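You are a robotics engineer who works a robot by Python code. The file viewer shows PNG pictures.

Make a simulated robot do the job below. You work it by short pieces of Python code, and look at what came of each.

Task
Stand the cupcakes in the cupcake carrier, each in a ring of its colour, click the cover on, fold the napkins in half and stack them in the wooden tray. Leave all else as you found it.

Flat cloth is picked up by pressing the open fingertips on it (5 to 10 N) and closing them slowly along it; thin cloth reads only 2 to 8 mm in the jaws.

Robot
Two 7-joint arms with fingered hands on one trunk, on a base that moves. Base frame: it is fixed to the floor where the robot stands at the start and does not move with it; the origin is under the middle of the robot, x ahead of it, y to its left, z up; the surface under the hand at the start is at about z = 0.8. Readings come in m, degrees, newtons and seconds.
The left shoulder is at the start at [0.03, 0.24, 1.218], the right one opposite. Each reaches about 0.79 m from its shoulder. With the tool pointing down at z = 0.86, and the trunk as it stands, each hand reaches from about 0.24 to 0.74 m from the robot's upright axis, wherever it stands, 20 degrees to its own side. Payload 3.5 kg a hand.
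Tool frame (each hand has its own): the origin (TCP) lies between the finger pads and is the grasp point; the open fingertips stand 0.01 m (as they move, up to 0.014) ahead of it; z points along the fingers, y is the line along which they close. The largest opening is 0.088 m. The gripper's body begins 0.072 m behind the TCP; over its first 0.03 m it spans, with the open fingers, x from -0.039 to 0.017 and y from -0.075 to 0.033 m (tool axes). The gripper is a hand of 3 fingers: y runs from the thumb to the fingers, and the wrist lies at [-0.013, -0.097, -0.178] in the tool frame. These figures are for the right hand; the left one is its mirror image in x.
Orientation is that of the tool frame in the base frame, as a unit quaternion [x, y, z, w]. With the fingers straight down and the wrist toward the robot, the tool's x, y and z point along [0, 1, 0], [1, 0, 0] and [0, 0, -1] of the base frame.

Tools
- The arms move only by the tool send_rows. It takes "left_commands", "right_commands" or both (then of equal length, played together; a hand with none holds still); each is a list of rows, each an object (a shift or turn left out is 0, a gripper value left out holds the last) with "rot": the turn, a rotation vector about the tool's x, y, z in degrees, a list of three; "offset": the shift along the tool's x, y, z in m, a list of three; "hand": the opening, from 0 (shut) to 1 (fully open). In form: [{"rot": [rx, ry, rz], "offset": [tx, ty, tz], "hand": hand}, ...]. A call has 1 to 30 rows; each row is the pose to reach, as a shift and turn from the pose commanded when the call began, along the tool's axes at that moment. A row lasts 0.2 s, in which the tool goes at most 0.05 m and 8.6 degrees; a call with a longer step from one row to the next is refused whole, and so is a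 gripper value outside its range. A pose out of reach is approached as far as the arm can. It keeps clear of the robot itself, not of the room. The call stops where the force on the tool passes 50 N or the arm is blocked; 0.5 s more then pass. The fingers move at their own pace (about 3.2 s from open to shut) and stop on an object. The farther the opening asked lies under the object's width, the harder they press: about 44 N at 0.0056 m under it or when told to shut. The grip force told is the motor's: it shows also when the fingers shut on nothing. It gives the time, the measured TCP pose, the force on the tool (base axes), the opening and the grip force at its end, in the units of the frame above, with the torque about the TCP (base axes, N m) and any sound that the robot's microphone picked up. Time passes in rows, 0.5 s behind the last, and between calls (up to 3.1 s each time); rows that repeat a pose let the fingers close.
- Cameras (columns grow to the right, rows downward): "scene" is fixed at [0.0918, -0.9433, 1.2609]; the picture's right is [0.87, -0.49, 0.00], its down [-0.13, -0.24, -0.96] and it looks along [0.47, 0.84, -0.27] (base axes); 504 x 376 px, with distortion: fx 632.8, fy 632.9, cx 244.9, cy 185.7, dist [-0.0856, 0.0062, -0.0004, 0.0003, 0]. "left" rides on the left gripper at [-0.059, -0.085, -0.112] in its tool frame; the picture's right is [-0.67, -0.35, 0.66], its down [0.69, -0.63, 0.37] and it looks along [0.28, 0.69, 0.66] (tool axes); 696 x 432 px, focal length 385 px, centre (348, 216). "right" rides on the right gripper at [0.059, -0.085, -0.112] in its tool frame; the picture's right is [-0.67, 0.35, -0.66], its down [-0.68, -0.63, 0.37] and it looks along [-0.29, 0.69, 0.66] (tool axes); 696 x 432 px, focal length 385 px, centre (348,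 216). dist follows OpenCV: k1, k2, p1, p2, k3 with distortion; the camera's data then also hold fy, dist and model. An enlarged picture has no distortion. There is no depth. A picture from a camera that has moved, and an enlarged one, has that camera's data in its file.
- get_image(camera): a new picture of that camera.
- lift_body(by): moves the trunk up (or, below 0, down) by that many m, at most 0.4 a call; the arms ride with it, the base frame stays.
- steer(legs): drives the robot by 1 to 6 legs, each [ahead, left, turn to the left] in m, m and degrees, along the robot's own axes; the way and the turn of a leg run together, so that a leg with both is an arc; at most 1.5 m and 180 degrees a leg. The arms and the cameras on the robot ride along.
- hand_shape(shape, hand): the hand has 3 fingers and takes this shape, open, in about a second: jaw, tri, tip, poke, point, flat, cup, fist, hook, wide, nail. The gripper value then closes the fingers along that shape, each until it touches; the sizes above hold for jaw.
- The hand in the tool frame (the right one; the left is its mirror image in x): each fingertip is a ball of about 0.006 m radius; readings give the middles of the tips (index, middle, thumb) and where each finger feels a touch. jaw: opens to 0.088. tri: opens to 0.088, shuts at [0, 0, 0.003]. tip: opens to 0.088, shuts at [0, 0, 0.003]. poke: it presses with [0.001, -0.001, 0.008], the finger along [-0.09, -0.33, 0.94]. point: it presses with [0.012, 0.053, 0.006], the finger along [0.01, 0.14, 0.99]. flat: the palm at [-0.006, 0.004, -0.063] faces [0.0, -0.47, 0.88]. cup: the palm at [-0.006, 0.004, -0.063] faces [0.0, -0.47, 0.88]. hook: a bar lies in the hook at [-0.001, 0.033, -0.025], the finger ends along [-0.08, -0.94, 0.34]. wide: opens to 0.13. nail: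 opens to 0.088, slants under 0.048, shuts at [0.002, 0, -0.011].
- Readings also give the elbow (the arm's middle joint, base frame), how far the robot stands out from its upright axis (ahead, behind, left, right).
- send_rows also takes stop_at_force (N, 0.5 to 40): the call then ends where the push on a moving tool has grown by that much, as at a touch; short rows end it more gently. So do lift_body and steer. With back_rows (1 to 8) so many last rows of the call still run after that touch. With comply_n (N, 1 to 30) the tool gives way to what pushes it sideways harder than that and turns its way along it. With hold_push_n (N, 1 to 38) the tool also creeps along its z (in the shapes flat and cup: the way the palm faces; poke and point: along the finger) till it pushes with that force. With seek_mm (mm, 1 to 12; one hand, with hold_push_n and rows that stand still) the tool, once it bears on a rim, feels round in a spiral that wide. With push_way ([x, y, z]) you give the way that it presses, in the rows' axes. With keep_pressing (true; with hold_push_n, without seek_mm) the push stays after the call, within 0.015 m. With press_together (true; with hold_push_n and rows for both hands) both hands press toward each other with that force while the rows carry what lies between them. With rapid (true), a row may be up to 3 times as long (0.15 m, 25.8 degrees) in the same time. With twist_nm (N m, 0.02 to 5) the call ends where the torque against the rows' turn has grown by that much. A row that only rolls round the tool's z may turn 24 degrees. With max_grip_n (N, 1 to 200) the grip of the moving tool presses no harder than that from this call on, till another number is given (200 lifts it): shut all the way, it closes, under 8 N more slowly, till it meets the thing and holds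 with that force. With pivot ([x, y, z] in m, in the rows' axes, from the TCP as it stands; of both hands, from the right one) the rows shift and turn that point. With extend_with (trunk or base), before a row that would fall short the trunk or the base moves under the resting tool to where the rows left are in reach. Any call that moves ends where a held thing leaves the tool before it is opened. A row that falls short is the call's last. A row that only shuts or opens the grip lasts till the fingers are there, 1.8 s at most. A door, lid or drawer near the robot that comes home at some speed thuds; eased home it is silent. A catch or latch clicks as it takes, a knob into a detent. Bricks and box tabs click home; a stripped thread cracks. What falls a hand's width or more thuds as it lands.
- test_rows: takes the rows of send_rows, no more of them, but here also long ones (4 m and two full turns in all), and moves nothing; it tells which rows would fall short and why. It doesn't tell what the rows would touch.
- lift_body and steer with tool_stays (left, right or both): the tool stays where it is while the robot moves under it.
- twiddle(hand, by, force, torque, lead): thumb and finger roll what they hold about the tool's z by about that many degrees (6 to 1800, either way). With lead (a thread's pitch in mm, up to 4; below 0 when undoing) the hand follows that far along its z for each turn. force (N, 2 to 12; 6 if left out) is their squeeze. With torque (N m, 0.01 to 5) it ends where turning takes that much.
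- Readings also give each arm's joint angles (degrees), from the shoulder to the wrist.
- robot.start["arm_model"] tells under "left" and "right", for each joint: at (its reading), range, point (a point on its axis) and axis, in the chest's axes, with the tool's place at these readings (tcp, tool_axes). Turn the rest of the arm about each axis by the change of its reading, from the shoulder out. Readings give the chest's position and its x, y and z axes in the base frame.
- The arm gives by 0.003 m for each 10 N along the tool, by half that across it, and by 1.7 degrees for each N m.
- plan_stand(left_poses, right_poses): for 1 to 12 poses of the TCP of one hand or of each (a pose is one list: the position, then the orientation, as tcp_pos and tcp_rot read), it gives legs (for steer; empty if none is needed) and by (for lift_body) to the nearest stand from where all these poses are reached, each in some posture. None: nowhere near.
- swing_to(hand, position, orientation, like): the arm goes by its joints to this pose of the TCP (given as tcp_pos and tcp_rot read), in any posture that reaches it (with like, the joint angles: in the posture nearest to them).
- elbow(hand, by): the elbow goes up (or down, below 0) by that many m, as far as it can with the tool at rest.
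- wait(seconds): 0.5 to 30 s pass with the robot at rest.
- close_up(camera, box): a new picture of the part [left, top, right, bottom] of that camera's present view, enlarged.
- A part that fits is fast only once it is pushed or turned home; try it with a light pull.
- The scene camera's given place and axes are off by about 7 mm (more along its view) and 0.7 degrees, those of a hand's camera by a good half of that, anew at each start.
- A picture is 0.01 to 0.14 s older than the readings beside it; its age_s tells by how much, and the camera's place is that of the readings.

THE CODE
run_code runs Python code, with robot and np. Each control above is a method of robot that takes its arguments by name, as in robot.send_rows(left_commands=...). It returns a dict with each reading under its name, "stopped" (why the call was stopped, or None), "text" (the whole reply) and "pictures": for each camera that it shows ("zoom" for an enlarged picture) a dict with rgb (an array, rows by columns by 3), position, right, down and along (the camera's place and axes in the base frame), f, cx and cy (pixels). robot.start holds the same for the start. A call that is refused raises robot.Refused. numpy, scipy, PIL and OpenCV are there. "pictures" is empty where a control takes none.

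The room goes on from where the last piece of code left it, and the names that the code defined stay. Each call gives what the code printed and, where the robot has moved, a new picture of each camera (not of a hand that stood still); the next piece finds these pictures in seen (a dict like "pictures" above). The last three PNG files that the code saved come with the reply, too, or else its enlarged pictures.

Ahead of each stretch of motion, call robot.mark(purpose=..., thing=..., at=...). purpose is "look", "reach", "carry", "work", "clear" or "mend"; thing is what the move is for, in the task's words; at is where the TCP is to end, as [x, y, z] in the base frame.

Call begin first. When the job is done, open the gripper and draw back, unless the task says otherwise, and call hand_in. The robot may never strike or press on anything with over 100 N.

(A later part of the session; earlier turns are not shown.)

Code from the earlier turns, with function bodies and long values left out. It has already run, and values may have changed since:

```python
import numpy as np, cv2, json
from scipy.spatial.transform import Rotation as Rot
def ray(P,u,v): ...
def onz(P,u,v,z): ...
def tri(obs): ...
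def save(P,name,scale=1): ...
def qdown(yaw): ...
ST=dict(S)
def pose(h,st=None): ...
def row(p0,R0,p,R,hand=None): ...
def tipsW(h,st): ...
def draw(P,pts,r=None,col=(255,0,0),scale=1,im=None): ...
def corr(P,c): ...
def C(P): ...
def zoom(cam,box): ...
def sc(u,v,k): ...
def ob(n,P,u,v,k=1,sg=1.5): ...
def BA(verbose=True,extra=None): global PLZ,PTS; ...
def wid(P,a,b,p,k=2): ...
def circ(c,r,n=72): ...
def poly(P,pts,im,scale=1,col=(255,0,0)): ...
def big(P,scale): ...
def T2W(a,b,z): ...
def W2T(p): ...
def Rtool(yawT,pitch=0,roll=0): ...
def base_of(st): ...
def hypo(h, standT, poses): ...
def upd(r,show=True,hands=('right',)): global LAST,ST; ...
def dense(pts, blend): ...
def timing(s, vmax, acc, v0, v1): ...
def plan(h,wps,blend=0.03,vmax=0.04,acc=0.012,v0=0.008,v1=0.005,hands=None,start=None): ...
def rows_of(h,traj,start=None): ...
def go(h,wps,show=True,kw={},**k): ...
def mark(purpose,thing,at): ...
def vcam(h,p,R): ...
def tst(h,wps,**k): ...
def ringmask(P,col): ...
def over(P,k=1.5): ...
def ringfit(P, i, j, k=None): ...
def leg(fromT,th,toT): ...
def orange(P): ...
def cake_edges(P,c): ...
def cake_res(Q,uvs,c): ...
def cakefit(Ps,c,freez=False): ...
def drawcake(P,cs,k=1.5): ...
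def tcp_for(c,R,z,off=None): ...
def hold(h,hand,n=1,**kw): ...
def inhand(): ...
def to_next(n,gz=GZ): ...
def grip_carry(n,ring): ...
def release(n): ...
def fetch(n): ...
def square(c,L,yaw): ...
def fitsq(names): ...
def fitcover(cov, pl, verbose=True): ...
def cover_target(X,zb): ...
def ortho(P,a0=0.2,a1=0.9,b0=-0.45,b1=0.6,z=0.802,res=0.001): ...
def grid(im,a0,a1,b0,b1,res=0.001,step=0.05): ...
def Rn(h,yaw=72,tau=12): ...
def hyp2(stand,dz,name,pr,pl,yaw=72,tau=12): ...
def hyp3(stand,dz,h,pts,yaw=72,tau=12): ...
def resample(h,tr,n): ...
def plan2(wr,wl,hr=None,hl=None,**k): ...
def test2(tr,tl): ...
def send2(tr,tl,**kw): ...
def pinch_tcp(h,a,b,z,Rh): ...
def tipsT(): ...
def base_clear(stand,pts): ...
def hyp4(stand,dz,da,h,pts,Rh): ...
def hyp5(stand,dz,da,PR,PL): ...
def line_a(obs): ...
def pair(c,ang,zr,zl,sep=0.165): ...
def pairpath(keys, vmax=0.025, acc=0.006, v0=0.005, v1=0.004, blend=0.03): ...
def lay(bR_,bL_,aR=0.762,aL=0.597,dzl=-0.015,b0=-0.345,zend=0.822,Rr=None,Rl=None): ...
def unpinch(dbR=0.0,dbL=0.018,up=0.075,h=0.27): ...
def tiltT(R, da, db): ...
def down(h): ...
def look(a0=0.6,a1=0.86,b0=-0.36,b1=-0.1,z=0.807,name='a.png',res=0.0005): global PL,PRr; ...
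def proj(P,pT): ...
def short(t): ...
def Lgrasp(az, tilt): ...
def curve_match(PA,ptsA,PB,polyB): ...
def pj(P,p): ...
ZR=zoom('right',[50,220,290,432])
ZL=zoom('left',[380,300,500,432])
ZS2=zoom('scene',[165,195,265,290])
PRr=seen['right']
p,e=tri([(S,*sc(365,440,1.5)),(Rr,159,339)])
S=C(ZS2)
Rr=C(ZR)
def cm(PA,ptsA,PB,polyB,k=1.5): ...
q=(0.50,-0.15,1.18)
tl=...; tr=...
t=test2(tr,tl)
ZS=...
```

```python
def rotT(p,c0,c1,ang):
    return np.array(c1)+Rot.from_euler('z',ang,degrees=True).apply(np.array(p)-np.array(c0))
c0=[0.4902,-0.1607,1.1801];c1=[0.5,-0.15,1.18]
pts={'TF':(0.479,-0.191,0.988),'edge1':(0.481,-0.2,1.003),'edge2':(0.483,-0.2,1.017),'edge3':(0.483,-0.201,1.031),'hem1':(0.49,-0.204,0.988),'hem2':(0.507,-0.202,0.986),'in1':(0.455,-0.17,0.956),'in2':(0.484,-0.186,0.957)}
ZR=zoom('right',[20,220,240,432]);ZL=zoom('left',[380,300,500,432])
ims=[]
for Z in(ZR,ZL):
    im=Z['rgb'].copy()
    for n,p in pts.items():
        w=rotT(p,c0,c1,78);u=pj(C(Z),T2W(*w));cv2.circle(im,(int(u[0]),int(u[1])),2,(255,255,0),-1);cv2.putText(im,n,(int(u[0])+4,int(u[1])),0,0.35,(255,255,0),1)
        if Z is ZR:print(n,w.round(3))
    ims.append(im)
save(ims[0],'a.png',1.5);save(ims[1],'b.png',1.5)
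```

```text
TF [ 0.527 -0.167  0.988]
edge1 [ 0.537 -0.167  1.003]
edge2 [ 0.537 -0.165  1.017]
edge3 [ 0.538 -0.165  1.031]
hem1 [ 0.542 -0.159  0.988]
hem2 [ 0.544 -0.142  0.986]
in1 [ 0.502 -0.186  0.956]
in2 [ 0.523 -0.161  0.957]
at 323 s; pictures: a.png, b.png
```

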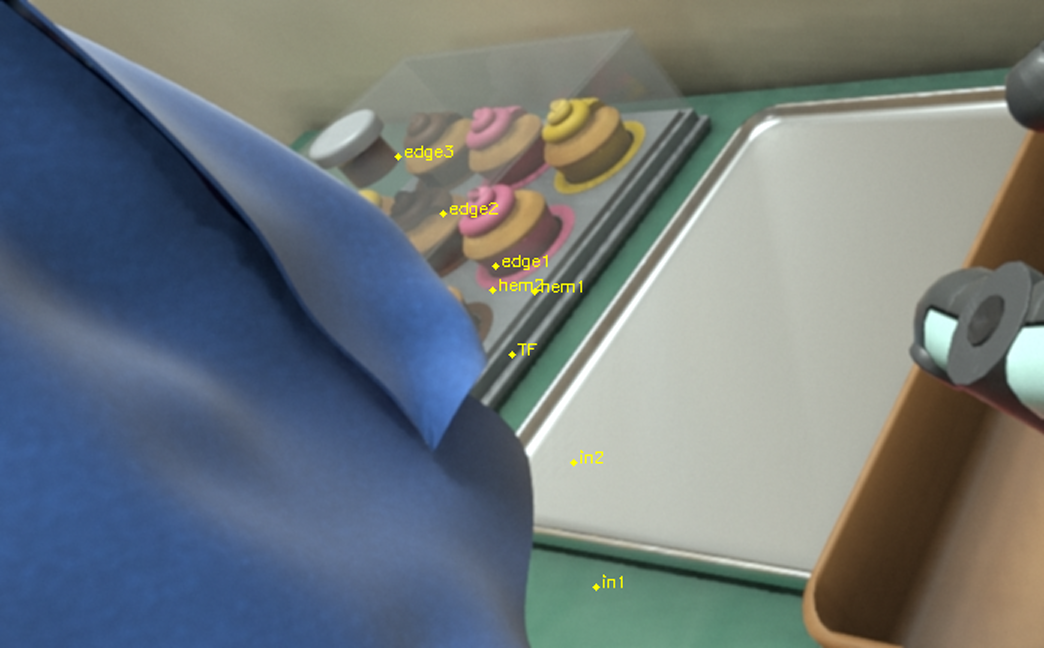

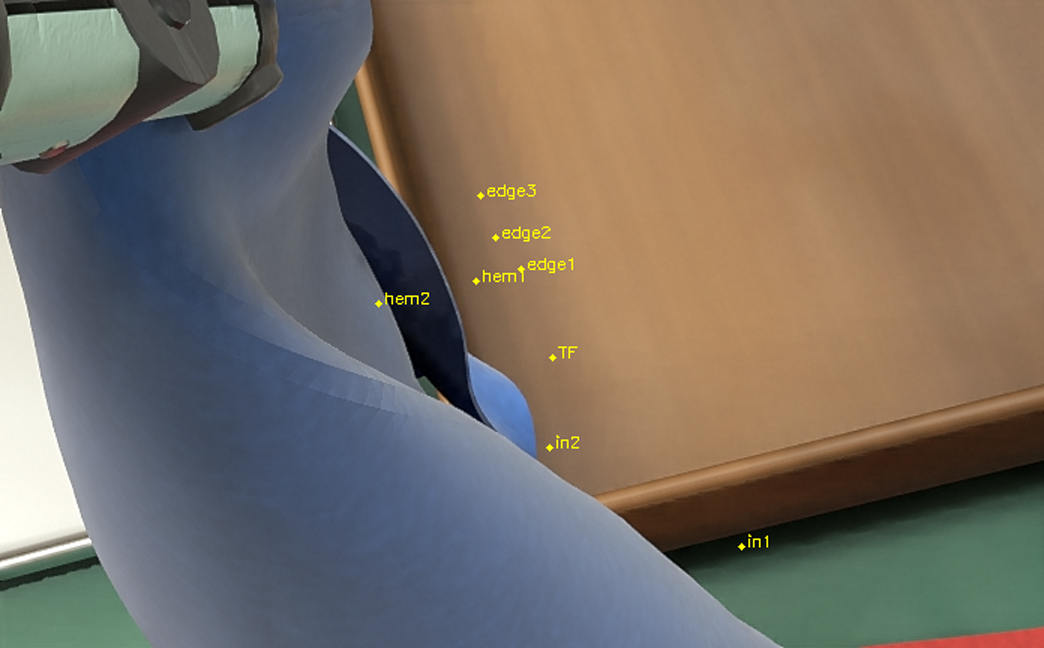

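```python
ZRb=zoom('right',[20,220,240,432]);print(np.abs(ZRb['rgb'].astype(int)-ZR['rgb']).mean())
Rr=C(ZR);L=C(ZL)
polyR=[(433,450),(400,410),(350,360),(315,322),(285,280),(255,235),(200,170),(130,95),(60,35),(20,0)]
cm(L,[(490,422),(473,395),(467,350),(455,290),(425,230),(385,175)],Rr,polyR)
for u in[(535,455),(537,470),(535,485)]:print(u,W2T(tri([(L,*sc(*u,1.5)),(Rr,*sc(433,450,1.5))])[0]).round(3),tri([(L,*sc(*u,1.5)),(Rr,*sc(433,450,1.5))])[1])
# check the cameras on the other hand's fingertips
PL=robot.get_image(camera='left')['pictures']['left'];PL['cam']='left'
print([pj(C(PL),t) for t in tipsW('right',ST)])
Zt=zoom('left',[560,240,696,350]);im=Zt['rgb'].copy()
for t in tipsW('right',ST):
    u=pj(C(Zt),t);cv2.circle(im,(int(u[0]),int(u[1])),3,(255,255,0),-1)
save(im,'a.png')
print(W2T(Rr['position']).round(3),W2T(L['position']).round(3))
```

```text
1.2709563910174542
   (490, 422) [ 0.512 -0.156  1.014] [0.0, 0.0]
   (473, 395) [ 0.514 -0.156  1.022] [0.0, 0.0]
   (467, 350) [ 0.516 -0.157  1.035] [0.0, 0.0]
   (455, 290) [ 0.517 -0.159  1.054] [0.0, 0.0]
   (425, 230) [ 0.517 -0.159  1.074] [0.0, 0.0]
   (385, 175) [ 0.519 -0.157  1.086] [0.0014, 0.0014]
(535, 455) [ 0.512 -0.16   0.985] [0.0029, 0.0029]
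(537, 470) [ 0.511 -0.159  0.984] [0.0019, 0.0019]
(535, 485) [ 0.51  -0.158  0.983] [0.0008, 0.0008]
[array([594., 277.]), array([600., 284.]), array([626., 323.])]
[ 0.444 -0.375  1.117] [ 0.421 -0.175  1.308]
at 323 s; pictures: a.png
```

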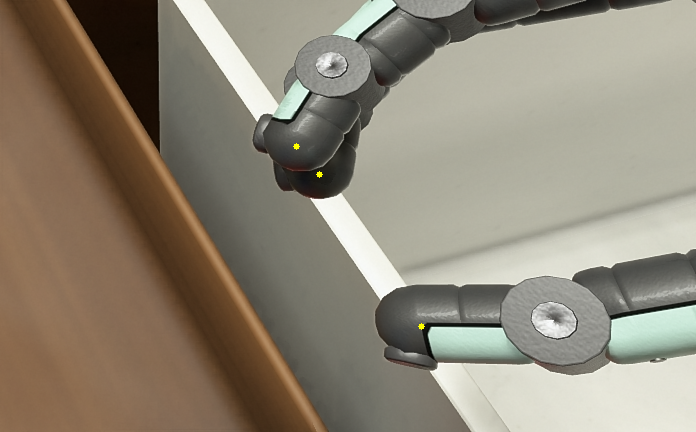

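```python
upd(robot.elbow(hand='right',by=0.09),True,('right',))
R=Lgrasp(85,70)
wp=[(T2W(0.523,-0.24,1.008),R),(T2W(0.520,-0.182,1.001),R)]
t=tst('right',wp,vmax=0.02,acc=0.005,v1=0.003);print(t)
if 'every' in t[1]:
    mark('mend','blue napkin',T2W(0.531,-0.145,1.0))
    go('right',wp,vmax=0.02,acc=0.005,v1=0.003);tipsT()
    ZR=zoom('right',[160,200,400,420]);ZL=zoom('left',[380,290,540,432]);save(ZR,'a.png',1.5);save(ZL,'b.png',1.5)
```

```text
t=323.9 right T[ 0.5355 -0.2947  1.0197] F[-1.6, -1.3, -1.5] gap 0.0224 grip 0.1 elbow [ 0.274 -0.697  1.021] 
    ['stops so far: 2']
(9, 'every row is in reach')
t=326.0 right T[ 0.5201 -0.1822  1.0007] F[-2.8, -1.2, -3.3] gap 0.0224 grip 0.0 elbow [ 0.302 -0.59   0.945] 
    ["right joints allow a turn about the tool's z of: [50.0, -330.0]", 'stops so far: 2']
right [[0.5378, -0.1789, 1.0042], [0.5383, -0.1839, 0.991], [0.5026, -0.1786, 1.0003]]
left [[0.5053, -0.1546, 1.1784], [0.4959, -0.1423, 1.1734], [0.4957, -0.1515, 1.1772]]
at 326 s; pictures: scene, right, a.png, b.png
```

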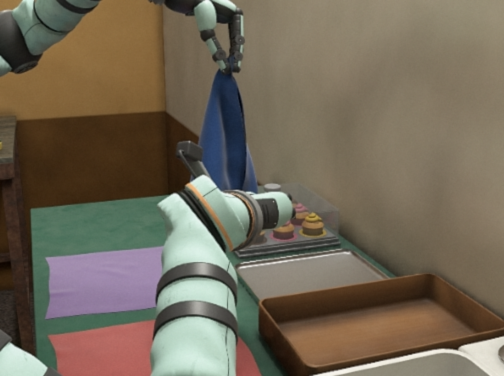

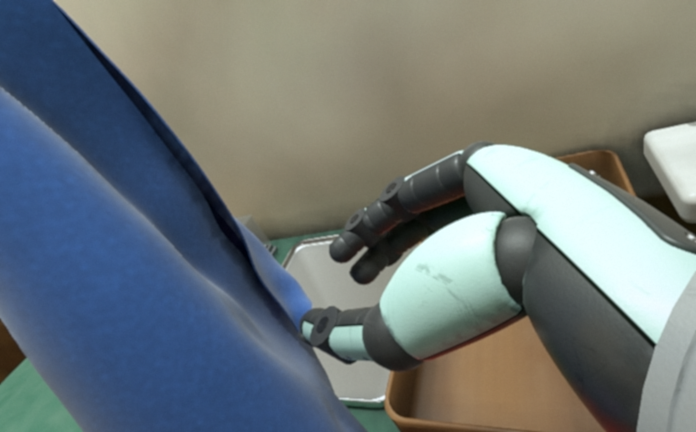

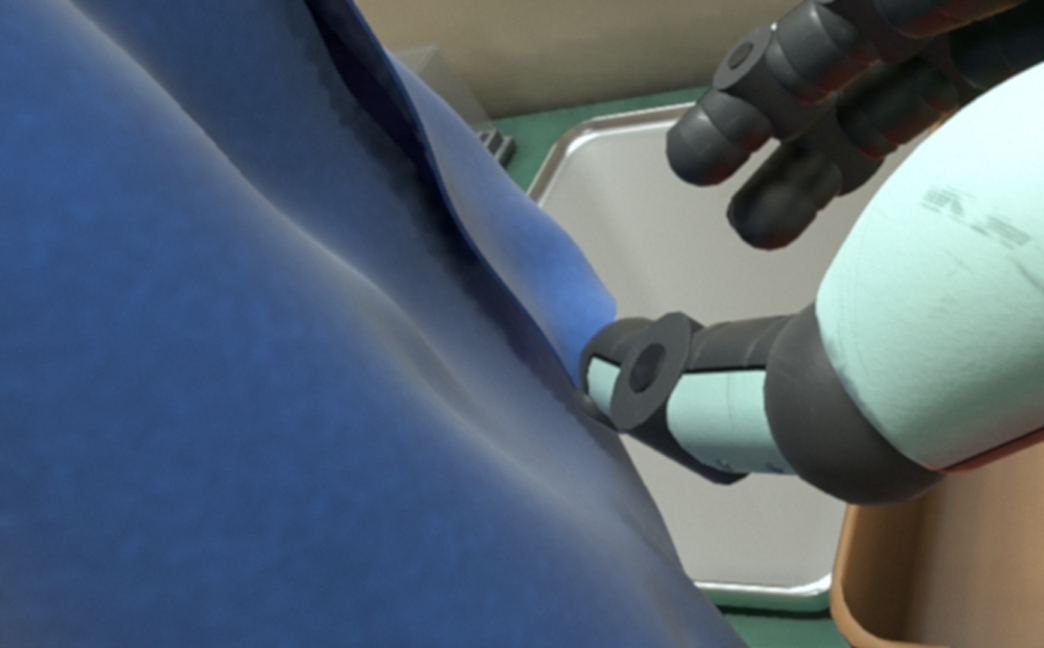

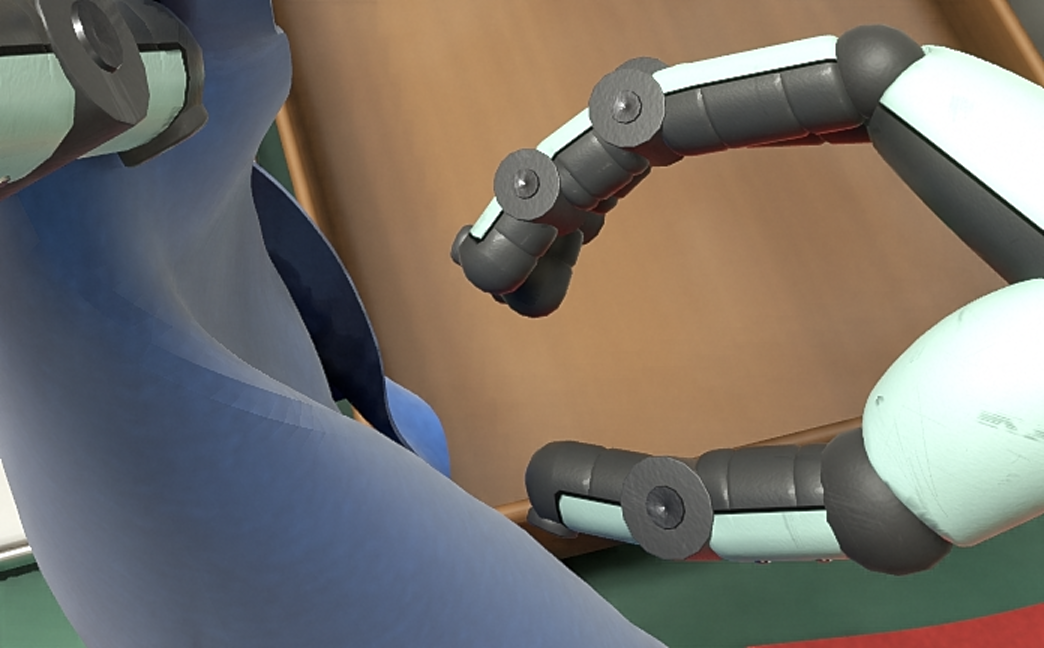

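```python
wp=[(T2W(0.518,-0.16,1.002),R),(T2W(0.524,-0.146,1.002),R)]
go('right',wp,vmax=0.006,acc=0.003,v0=0.003,v1=0.002,blend=0.01);tipsT()
ZR=zoom('right',[160,200,400,420]);ZL=zoom('left',[380,290,540,432]);save(ZR,'a.png',1.5);save(ZL,'b.png',1.5)
```

```text
t=327.8 right T[ 0.5237 -0.1453  1.0018] F[-1.8, -1.7, -1.1] gap 0.0224 grip 0.2 elbow [ 0.311 -0.553  0.937] 
    ["right joints allow a turn about the tool's z of: [60.0, -330.0]", 'stops so far: 2']
right [[0.5414, -0.142, 1.0055], [0.542, -0.147, 0.9923], [0.5062, -0.1417, 1.0012]]
left [[0.5051, -0.1545, 1.1786], [0.4957, -0.1422, 1.1736], [0.4955, -0.1514, 1.1774]]
at 328 s; pictures: scene, right, a.png, b.png
```

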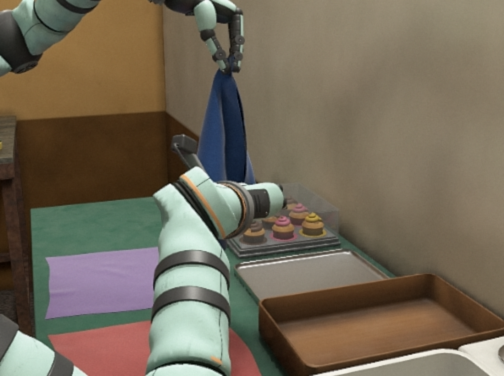

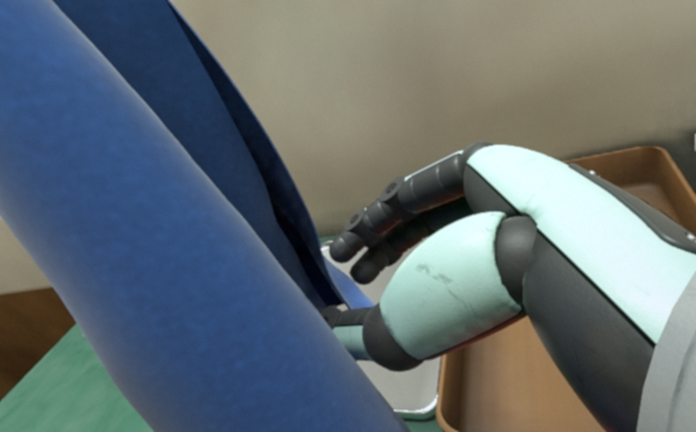

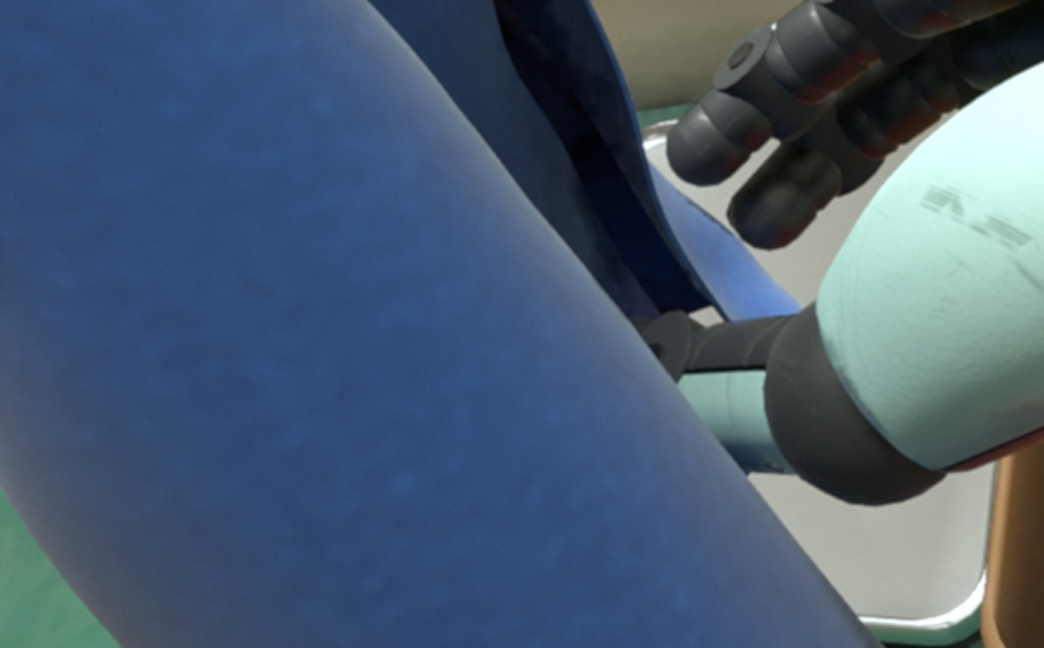

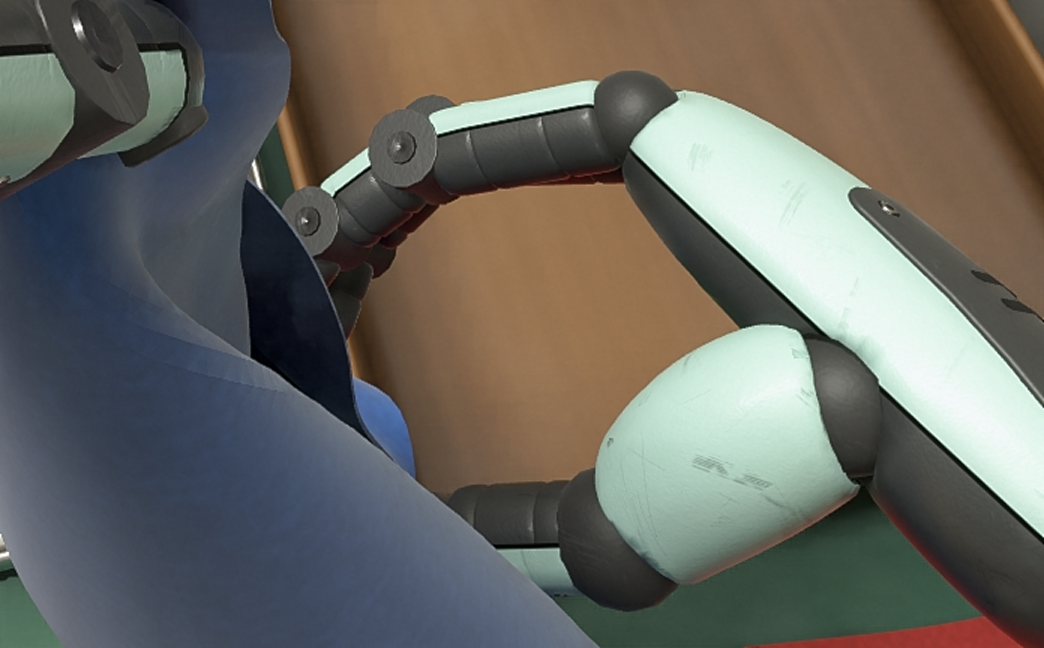

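```python
rows=[{'offset':[0,0,0.003]},{'offset':[0,0,0.0055]},{'hand':0.0,'offset':[0,0,0.0055]},{'hand':0.0,'offset':[0,0,0.0055]}]
upd(robot.send_rows(right_commands=rows,max_grip_n=8),True,('right',));print(ST['right_fingertips'])
ZR=zoom('right',[160,200,400,420]);ZL=zoom('left',[380,290,540,432]);save(ZR,'a.png',1.5);save(ZL,'b.png',1.5)
```

```text
t=330.6 right T[ 0.524  -0.1403  1.    ] F[-1.6, -1.6, -1.3] gap 0.0 grip 8.4 elbow [ 0.311 -0.548  0.936] 
    ["right joints allow a turn about the tool's z of: [60.0, -330.0]", 'stops so far: 2']
[[0.0037, 0.0036, 0.0031], [-0.0086, 0.0018, 0.0047], [0.0002, -0.0061, 0.0038]]
at 331 s; pictures: scene, right, a.png, b.png
```

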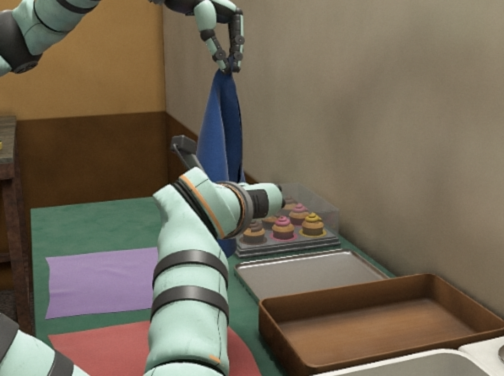

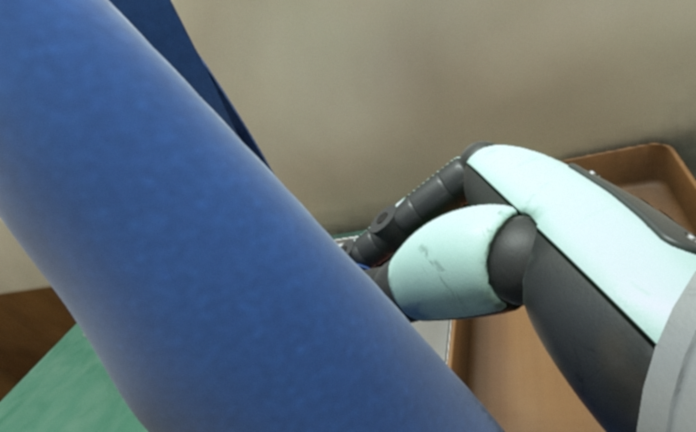

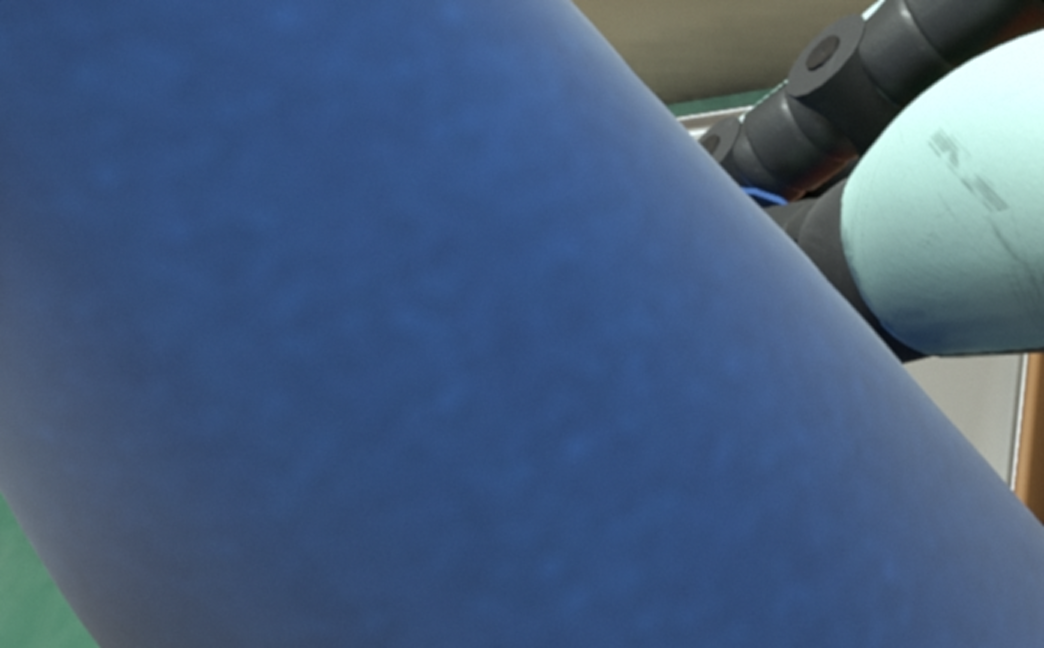

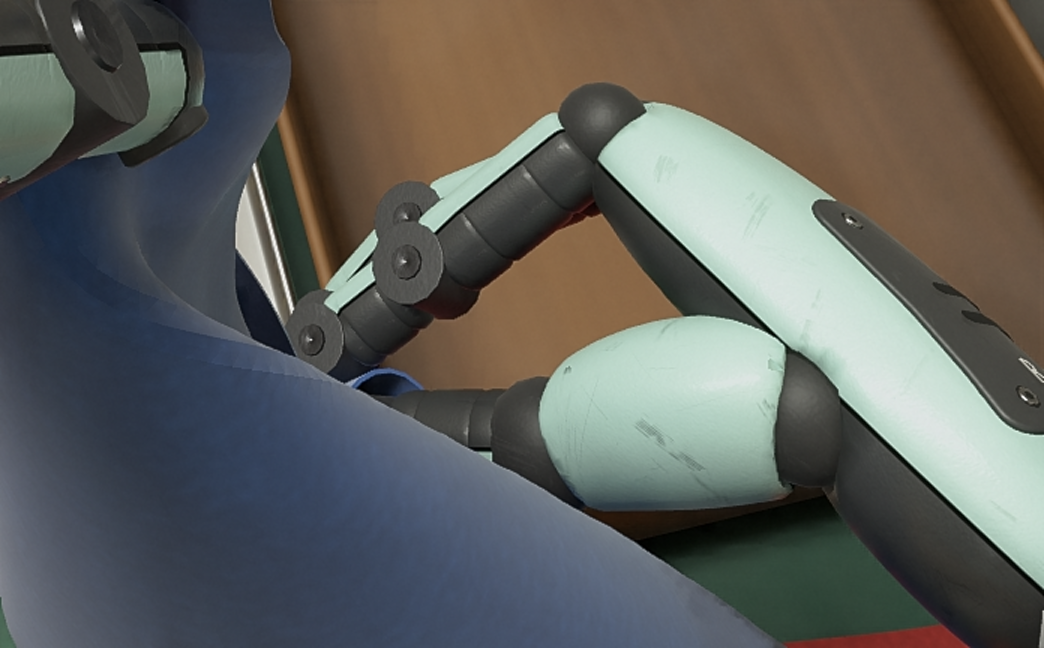

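```python
pR,RR_=pose('right');pL,RL_=pose('left')
K=[(T2W(0.578,-0.17,1.01),Lgrasp(100,58),T2W(0.505,-0.17,1.175),Lgrasp(75,-18)),
   (T2W(0.665,-0.22,1.055),Lgrasp(130,25),T2W(0.52,-0.21,1.17),Lgrasp(40,-3)),
   (T2W(0.728,-0.255,1.115),tiltT(Rtool(68),20,0),T2W(0.53,-0.25,1.125),Lgrasp(12,8))]
print([round(float(np.linalg.norm(k[0]-k[2])),3) for k in K])
tr,tl=pairpath(K,vmax=0.03,acc=0.006);t=test2(tr,tl);print(t)
if 'every' in t[1][0] and len(tr)<=30:
    mark('mend','blue napkin',K[-1][0])
    send2(tr,tl)
    ZS=zoom('scene',[230,70,504,330]);save(ZS,'a.png',1.5)
```

```text
[0.18, 0.185, 0.198]
(26, ['every row is in reach'])
t=339.1 right T[ 0.7282 -0.2568  1.1143] F[-0.3, 0.8, 1.6] gap 0.0 grip 8.0 elbow [ 0.402 -0.482  1.18 ] 
t=339.1 left T[ 0.5308 -0.2509  1.1249] F[0.7, 0.9, 1.4] gap 0.0 grip 8.5 elbow [ 0.28  -0.02   1.175] 
    ["left joints allow a turn about the tool's z of: [20.0, -120.0]", "right joints allow a turn about the tool's z of: [70.0, -10.0]", 'stops so far: 2']
at 339 s; pictures: scene, right, left, a.png
```

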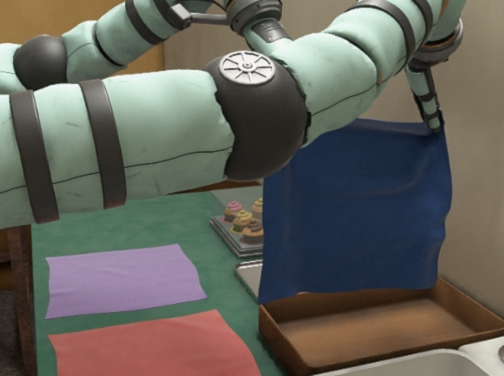

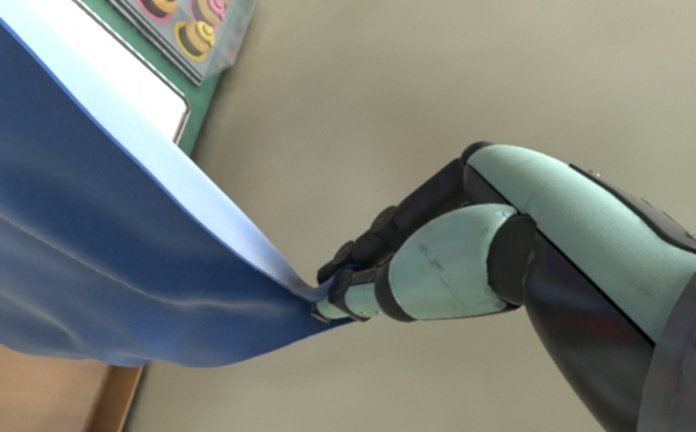

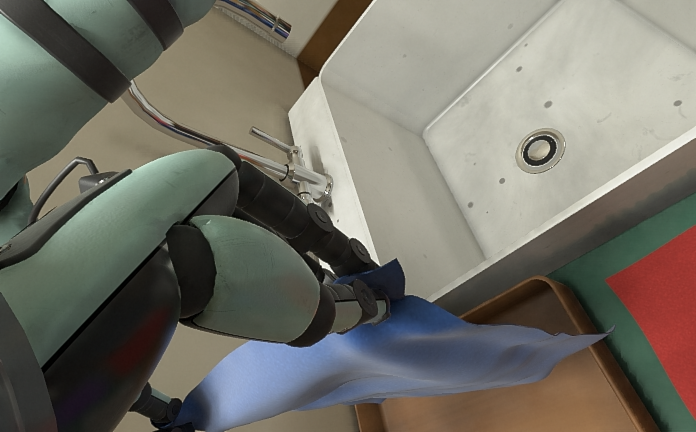

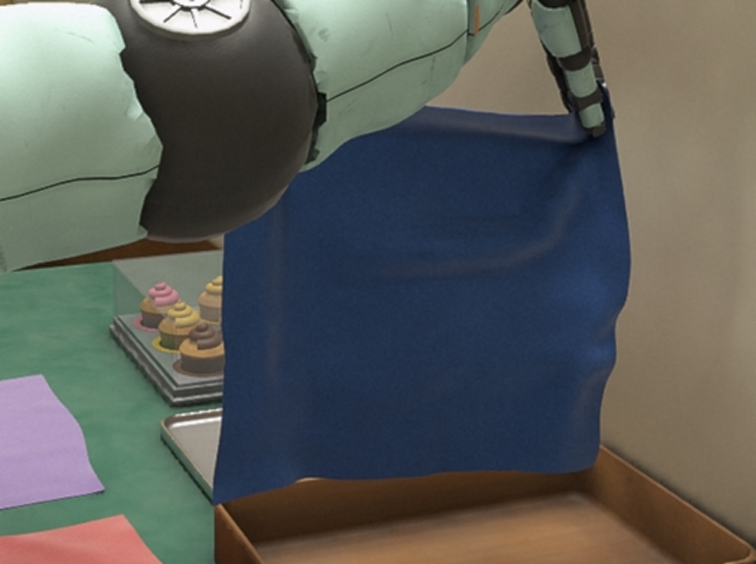

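```python
PL=seen['left'];PL['cam']='left';S=C(ZS);L=C(PL)
p,e=tri([(S,*sc(214,504,1.5)),(L,614,328)]);print('BN',W2T(p).round(3),e)
def onb(P,u,v,b):
    o,d=ray(P,u,v);oT=W2T(o);dT=W2T(d);return oT+dT*(b-oT[1])/dT[1]
for u in[(214,504),(300,479),(450,474),(597,468),(630,270),(606,83),(425,107),(560,116)]:
    print(u,[onb(S,*sc(*u,1.5),b).round(3).tolist() for b in(-0.235,-0.255,-0.275)])
save(zoom('left',[330,230,640,432]),'a.png',1.5);save(zoom('right',[0,200,400,432]),'b.png',1.5)
```

```text
BN [ 0.506 -0.245  0.9  ] [0.0004, 0.0004]
(214, 504) [[0.509, -0.235, 0.895], [0.502, -0.255, 0.906], [0.495, -0.275, 0.917]]
(300, 479) [[0.564, -0.235, 0.902], [0.555, -0.255, 0.913], [0.546, -0.275, 0.924]]
(450, 474) [[0.665, -0.235, 0.89], [0.653, -0.255, 0.901], [0.641, -0.275, 0.912]]
(597, 468) [[0.773, -0.235, 0.877], [0.758, -0.255, 0.889], [0.743, -0.275, 0.9]]
(630, 270) [[0.784, -0.235, 1.01], [0.768, -0.255, 1.018], [0.753, -0.275, 1.025]]
(606, 83) [[0.755, -0.235, 1.129], [0.74, -0.255, 1.133], [0.726, -0.275, 1.137]]
(425, 107) [[0.635, -0.235, 1.122], [0.624, -0.255, 1.126], [0.613, -0.275, 1.13]]
(560, 116) [[0.725, -0.235, 1.111], [0.711, -0.255, 1.116], [0.697, -0.275, 1.12]]
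at 339 s; pictures: a.png, b.png
```

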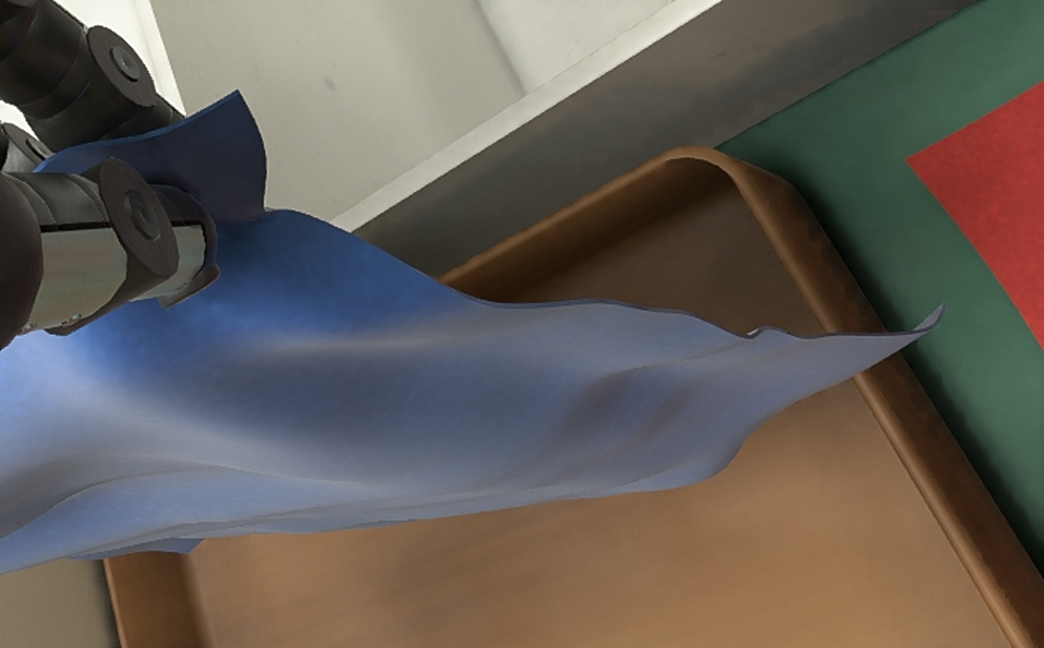

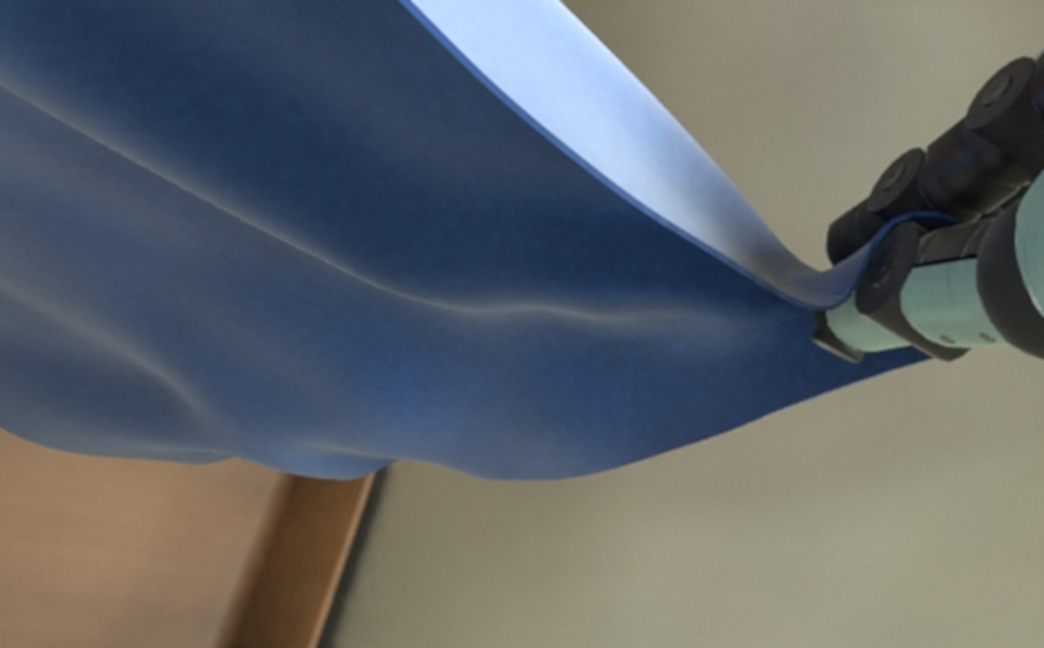

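```python
mark('mend','blue napkin',T2W(0.784,-0.271,0.822))
upd(robot.lift_body(by=-0.115,tool_stays='both'),True,('right','left'));print(ST['trunk travel left (down, up)'])
aR,aL=0.784,0.577
def key(b,z,tR,tL=6,dzl=0.003,dbl=-0.006,yR=68,azL=12):return (T2W(aR,b,z),tiltT(Rtool(yR),tR,0),T2W(aL,b+dbl,z+dzl),Lgrasp(azL,tL))
K1=[(T2W(0.765,-0.275,1.095),tiltT(Rtool(68),24,0),T2W(0.562,-0.275,1.10),Lgrasp(12,8)),key(-0.29,1.06,25),key(-0.29,1.035,25)]
K2=[key(-0.265,1.01,23),key(-0.18,0.915,17,dbl=0)]
K3=[key(-0.226,0.897,16,dbl=0,dzl=0),key(-0.26,0.86,15,dbl=0,dzl=0),key(-0.272,0.822,14,dbl=0,dzl=0)]
for KK in(K1,K1+K2,K1+K2+K3):
    tr,tl=pairpath(KK,vmax=0.02,acc=0.005,blend=0.015);print(test2(tr,tl))
```

```text
t=341.7 right T[ 0.7278 -0.2564  1.1162] F[-1.6, 0.8, 0.9] gap 0.0 grip 8.2 elbow [ 0.439 -0.478  1.114] 
t=341.7 left T[ 0.5301 -0.2503  1.1262] F[1.4, -0.6, 1.0] gap 0.0 grip 7.7 elbow [ 0.313 -0.027  1.126] 
    ['stops so far: 2']
[-0.102, 0.353]
(10, ["left hand would fall short: row 5, 6, 7, 8, 9, 10 (row 5: the arm would meet the robot's body; short by 0.009 m and 0.0 degrees; no clear posture reaches the last pose from here; it does with the base 0.1 m ahead and 0.0 to the left; it does with the tool turned by [0.0, -15.0, 0.0] degrees about the base axes; with extend_with the robot looks for a place from which the rows are in reach)"])
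(18, ["left hand would fall short: row 5, 6, 7 (row 5: the arm would meet the robot's body; short by 0.009 m and 0.0 degrees; another posture of the arm reaches the last pose; with extend_with the robot looks for a place from which the rows are in reach)"])
(24, ["left hand would fall short: row 4, 5, 6, 7 (row 4: the arm would meet the robot's body; short by 0.01 m and 0.0 degrees; another posture of the arm reaches the last pose; with extend_with the robot looks for a place from which the rows are in reach)"])
at 342 s; pictures: scene
```

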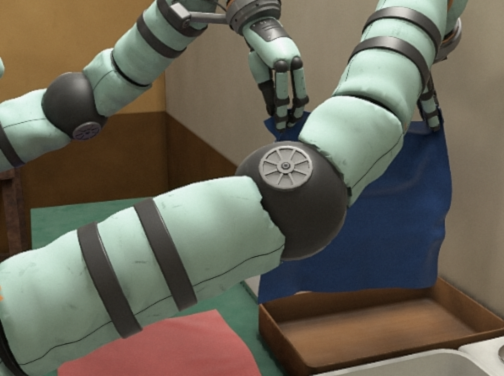

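```python
for tL,azL in[(12,12),(16,12),(12,22),(16,22),(20,15)]:
    K1=[(T2W(0.765,-0.275,1.095),tiltT(Rtool(68),24,0),T2W(0.562,-0.272,1.10),Lgrasp(azL,tL)),key(-0.29,1.06,25,tL,azL=azL,dbl=-0.003),key(-0.29,1.035,25,tL,azL=azL,dbl=-0.003)]
    K2=[key(-0.265,1.01,23,tL,azL=azL,dbl=-0.003),key(-0.18,0.915,17,8,dbl=0)]
    tr,tl=pairpath(K1+K2+K3,vmax=0.02,acc=0.005,blend=0.015);t=test2(tr,tl);print(tL,azL,t)
    if 'every' in t[1][0]:break
```

```text
12 12 (24, ['every row is in reach'])
at 342 s; pictures: scene
```

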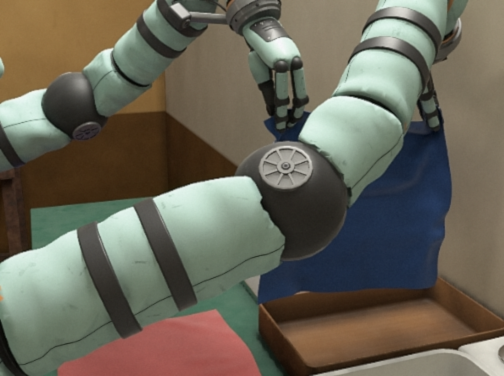

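```python
K1=[(T2W(0.78,-0.278,1.092),tiltT(Rtool(68),28,0),T2W(0.574,-0.278,1.096),Lgrasp(12,15)),key(-0.29,1.06,26,13,dbl=-0.003),key(-0.291,1.036,25,12,dbl=-0.003)]
tr,tl=pairpath(K1,vmax=0.014,acc=0.004,blend=0.012,v1=0.003);t=test2(tr,tl);print(t)
if 'every' in t[1][0]:
    send2(tr,tl)
    ZS=zoom('scene',[260,140,504,376]);save(ZS,'a.png',1.5)
```

```text
(12, ['every row is in reach'])
t=344.6 right T[ 0.784  -0.2905  1.0338] F[-2.9, 1.3, 1.9] gap 0.0 grip 7.6 elbow [ 0.449 -0.498  1.061] 
t=344.6 left T[ 0.5777 -0.2947  1.0376] F[2.0, -0.2, 1.8] gap 0.0 grip 7.9 elbow [ 0.323 -0.057  1.079] 
    ["left joints allow a turn about the tool's z of: [0.0, -90.0]", "right joints allow a turn about the tool's z of: [60.0, -10.0]", 'stops so far: 2']
at 345 s; pictures: scene, right, left, a.png
```

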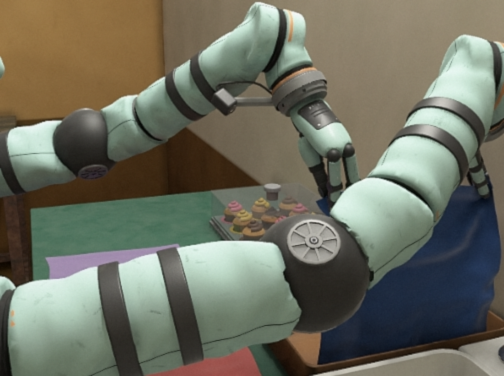

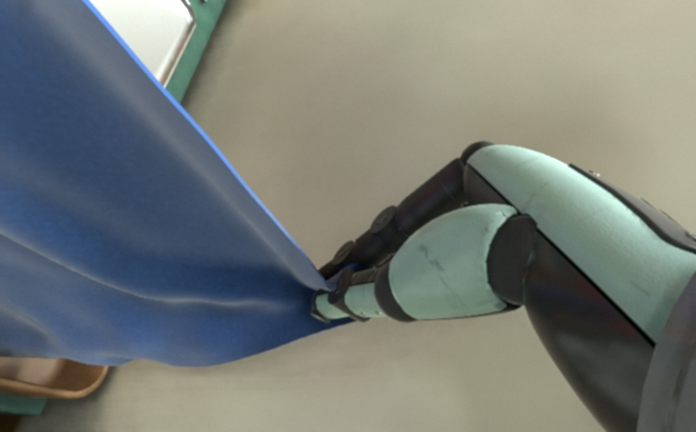

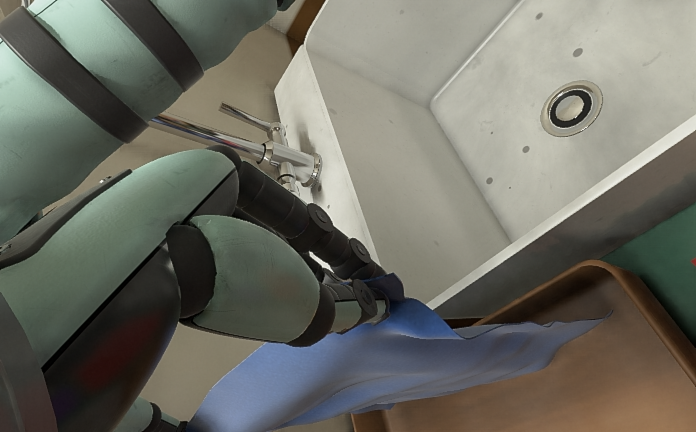

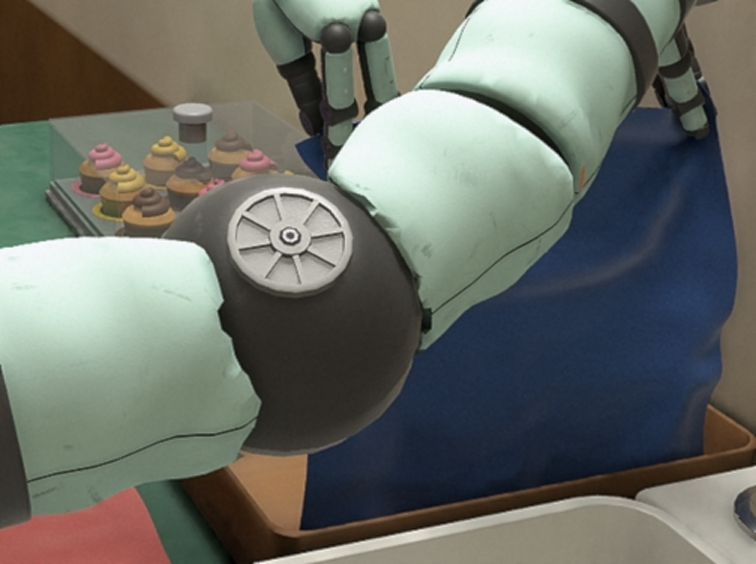

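```python
PL=seen['left'];PL['cam']='left';PRr=seen['right'];PRr['cam']='right'
print('BN',W2T(onz(C(PL),615,312,0.812)).round(3),'mid hem',W2T(onz(C(PL),548,366,0.812)).round(3),'far',W2T(onz(C(PRr),20,358,0.812)).round(3),W2T(onz(C(PRr),60,360,0.812)).round(3))
K2=[key(-0.289,1.024,25,12,dbl=-0.005),key(-0.262,1.008,23,12,dbl=-0.005),key(-0.18,0.917,17,8,dbl=-0.002)]
tr,tl=pairpath(K2,vmax=0.012,acc=0.003,blend=0.008,v0=0.003,v1=0.003);t=test2(tr,tl);print(t)
if 'every' in t[1][0]:
    send2(tr,tl)
    ZS=zoom('scene',[260,200,504,376]);save(ZS,'b.png',1.5);look(0.5,0.86)
```

```text
BN [ 0.564 -0.294  0.812] mid hem [ 0.628 -0.281  0.812] far [ 0.799 -0.31   0.812] [ 0.822 -0.306  0.812]
(17, ['every row is in reach'])
t=348.5 right T[ 0.7862 -0.1785  0.9168] F[-4.4, 1.1, 2.2] gap 0.0 grip 8.2 elbow [ 0.443 -0.384  1.04 ] 
t=348.5 left T[ 0.5764 -0.1808  0.9196] F[3.9, -0.5, 1.5] gap 0.0 grip 7.7 elbow [0.322 0.048 0.97 ] 
    ["left joints allow a turn about the tool's z of: [40.0, -130.0]", "right joints allow a turn about the tool's z of: [90.0, 0.0]", 'stops so far: 2']
at 349 s; pictures: scene, right, left, b.png, a.png
```

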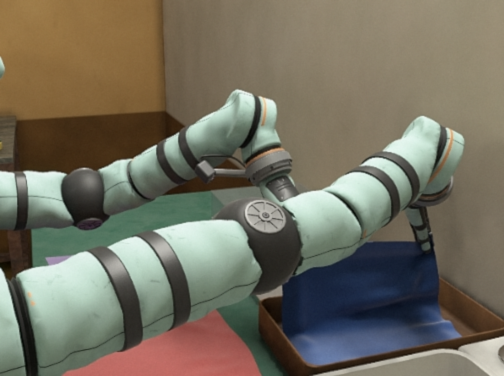

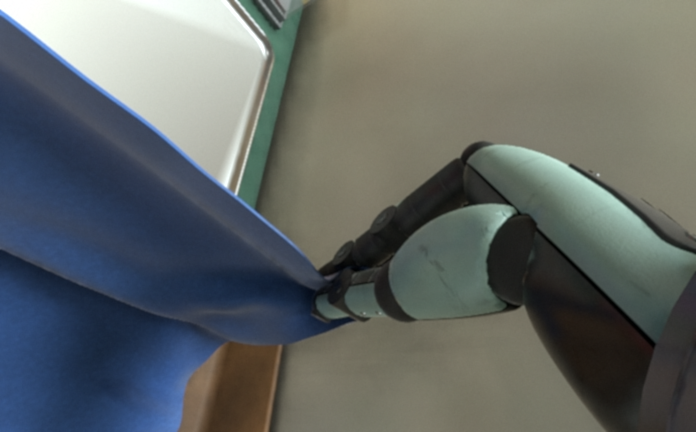

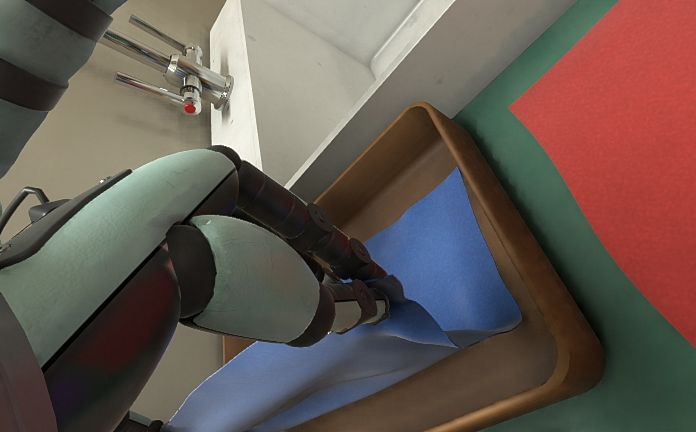

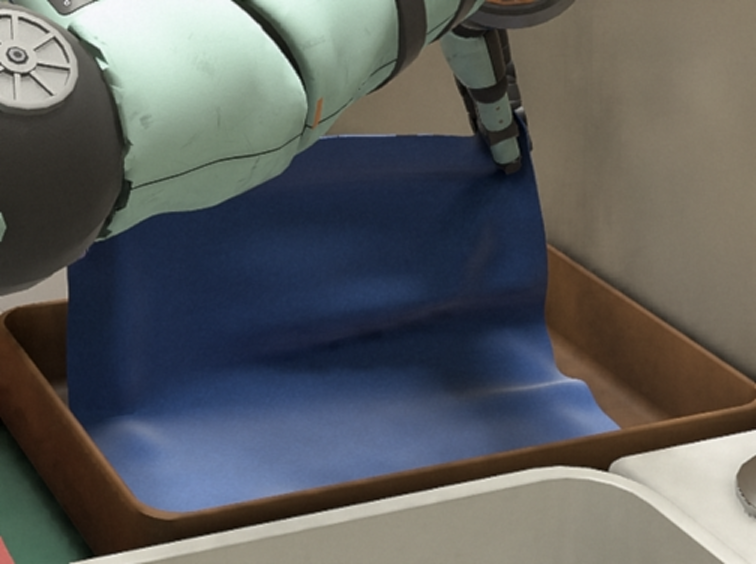

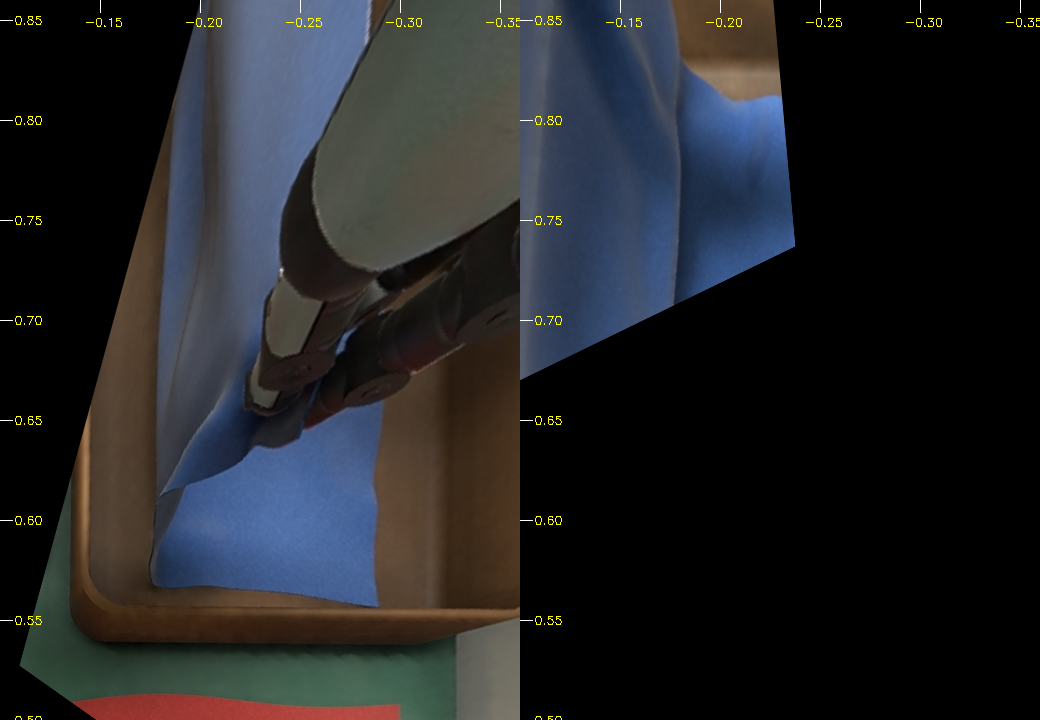

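```python
aR,aL=0.783,0.5765
K3=[key(-0.222,0.899,16,6,dbl=0.003,dzl=0),key(-0.256,0.866,15,5,dbl=0.005,dzl=0),key(-0.265,0.848,14,5,dbl=0.005,dzl=0)]
tr,tl=pairpath(K3,vmax=0.012,acc=0.003,blend=0.012,v0=0.003,v1=0.003);t=test2(tr,tl);print(t)
if 'every' in t[1][0]:
    send2(tr,tl)
    ZS=zoom('scene',[260,200,504,376]);save(ZS,'b.png',1.5);look(0.5,0.86)
```

```text
(13, ['every row is in reach'])
t=351.7 right T[ 0.7806 -0.267   0.8477] F[-1.4, 2.9, 1.6] gap 0.0 grip 7.9 elbow [ 0.451 -0.483  0.978] 
t=351.7 left T[ 0.576  -0.2614  0.848 ] F[0.8, 0.0, 1.6] gap 0.0 grip 8.1 elbow [ 0.323 -0.011  0.945] 
    ["left joints allow a turn about the tool's z of: [20.0, -120.0]", "right joints allow a turn about the tool's z of: [110.0, -10.0]", 'stops so far: 2']
at 352 s; pictures: scene, right, left, b.png, a.png
```

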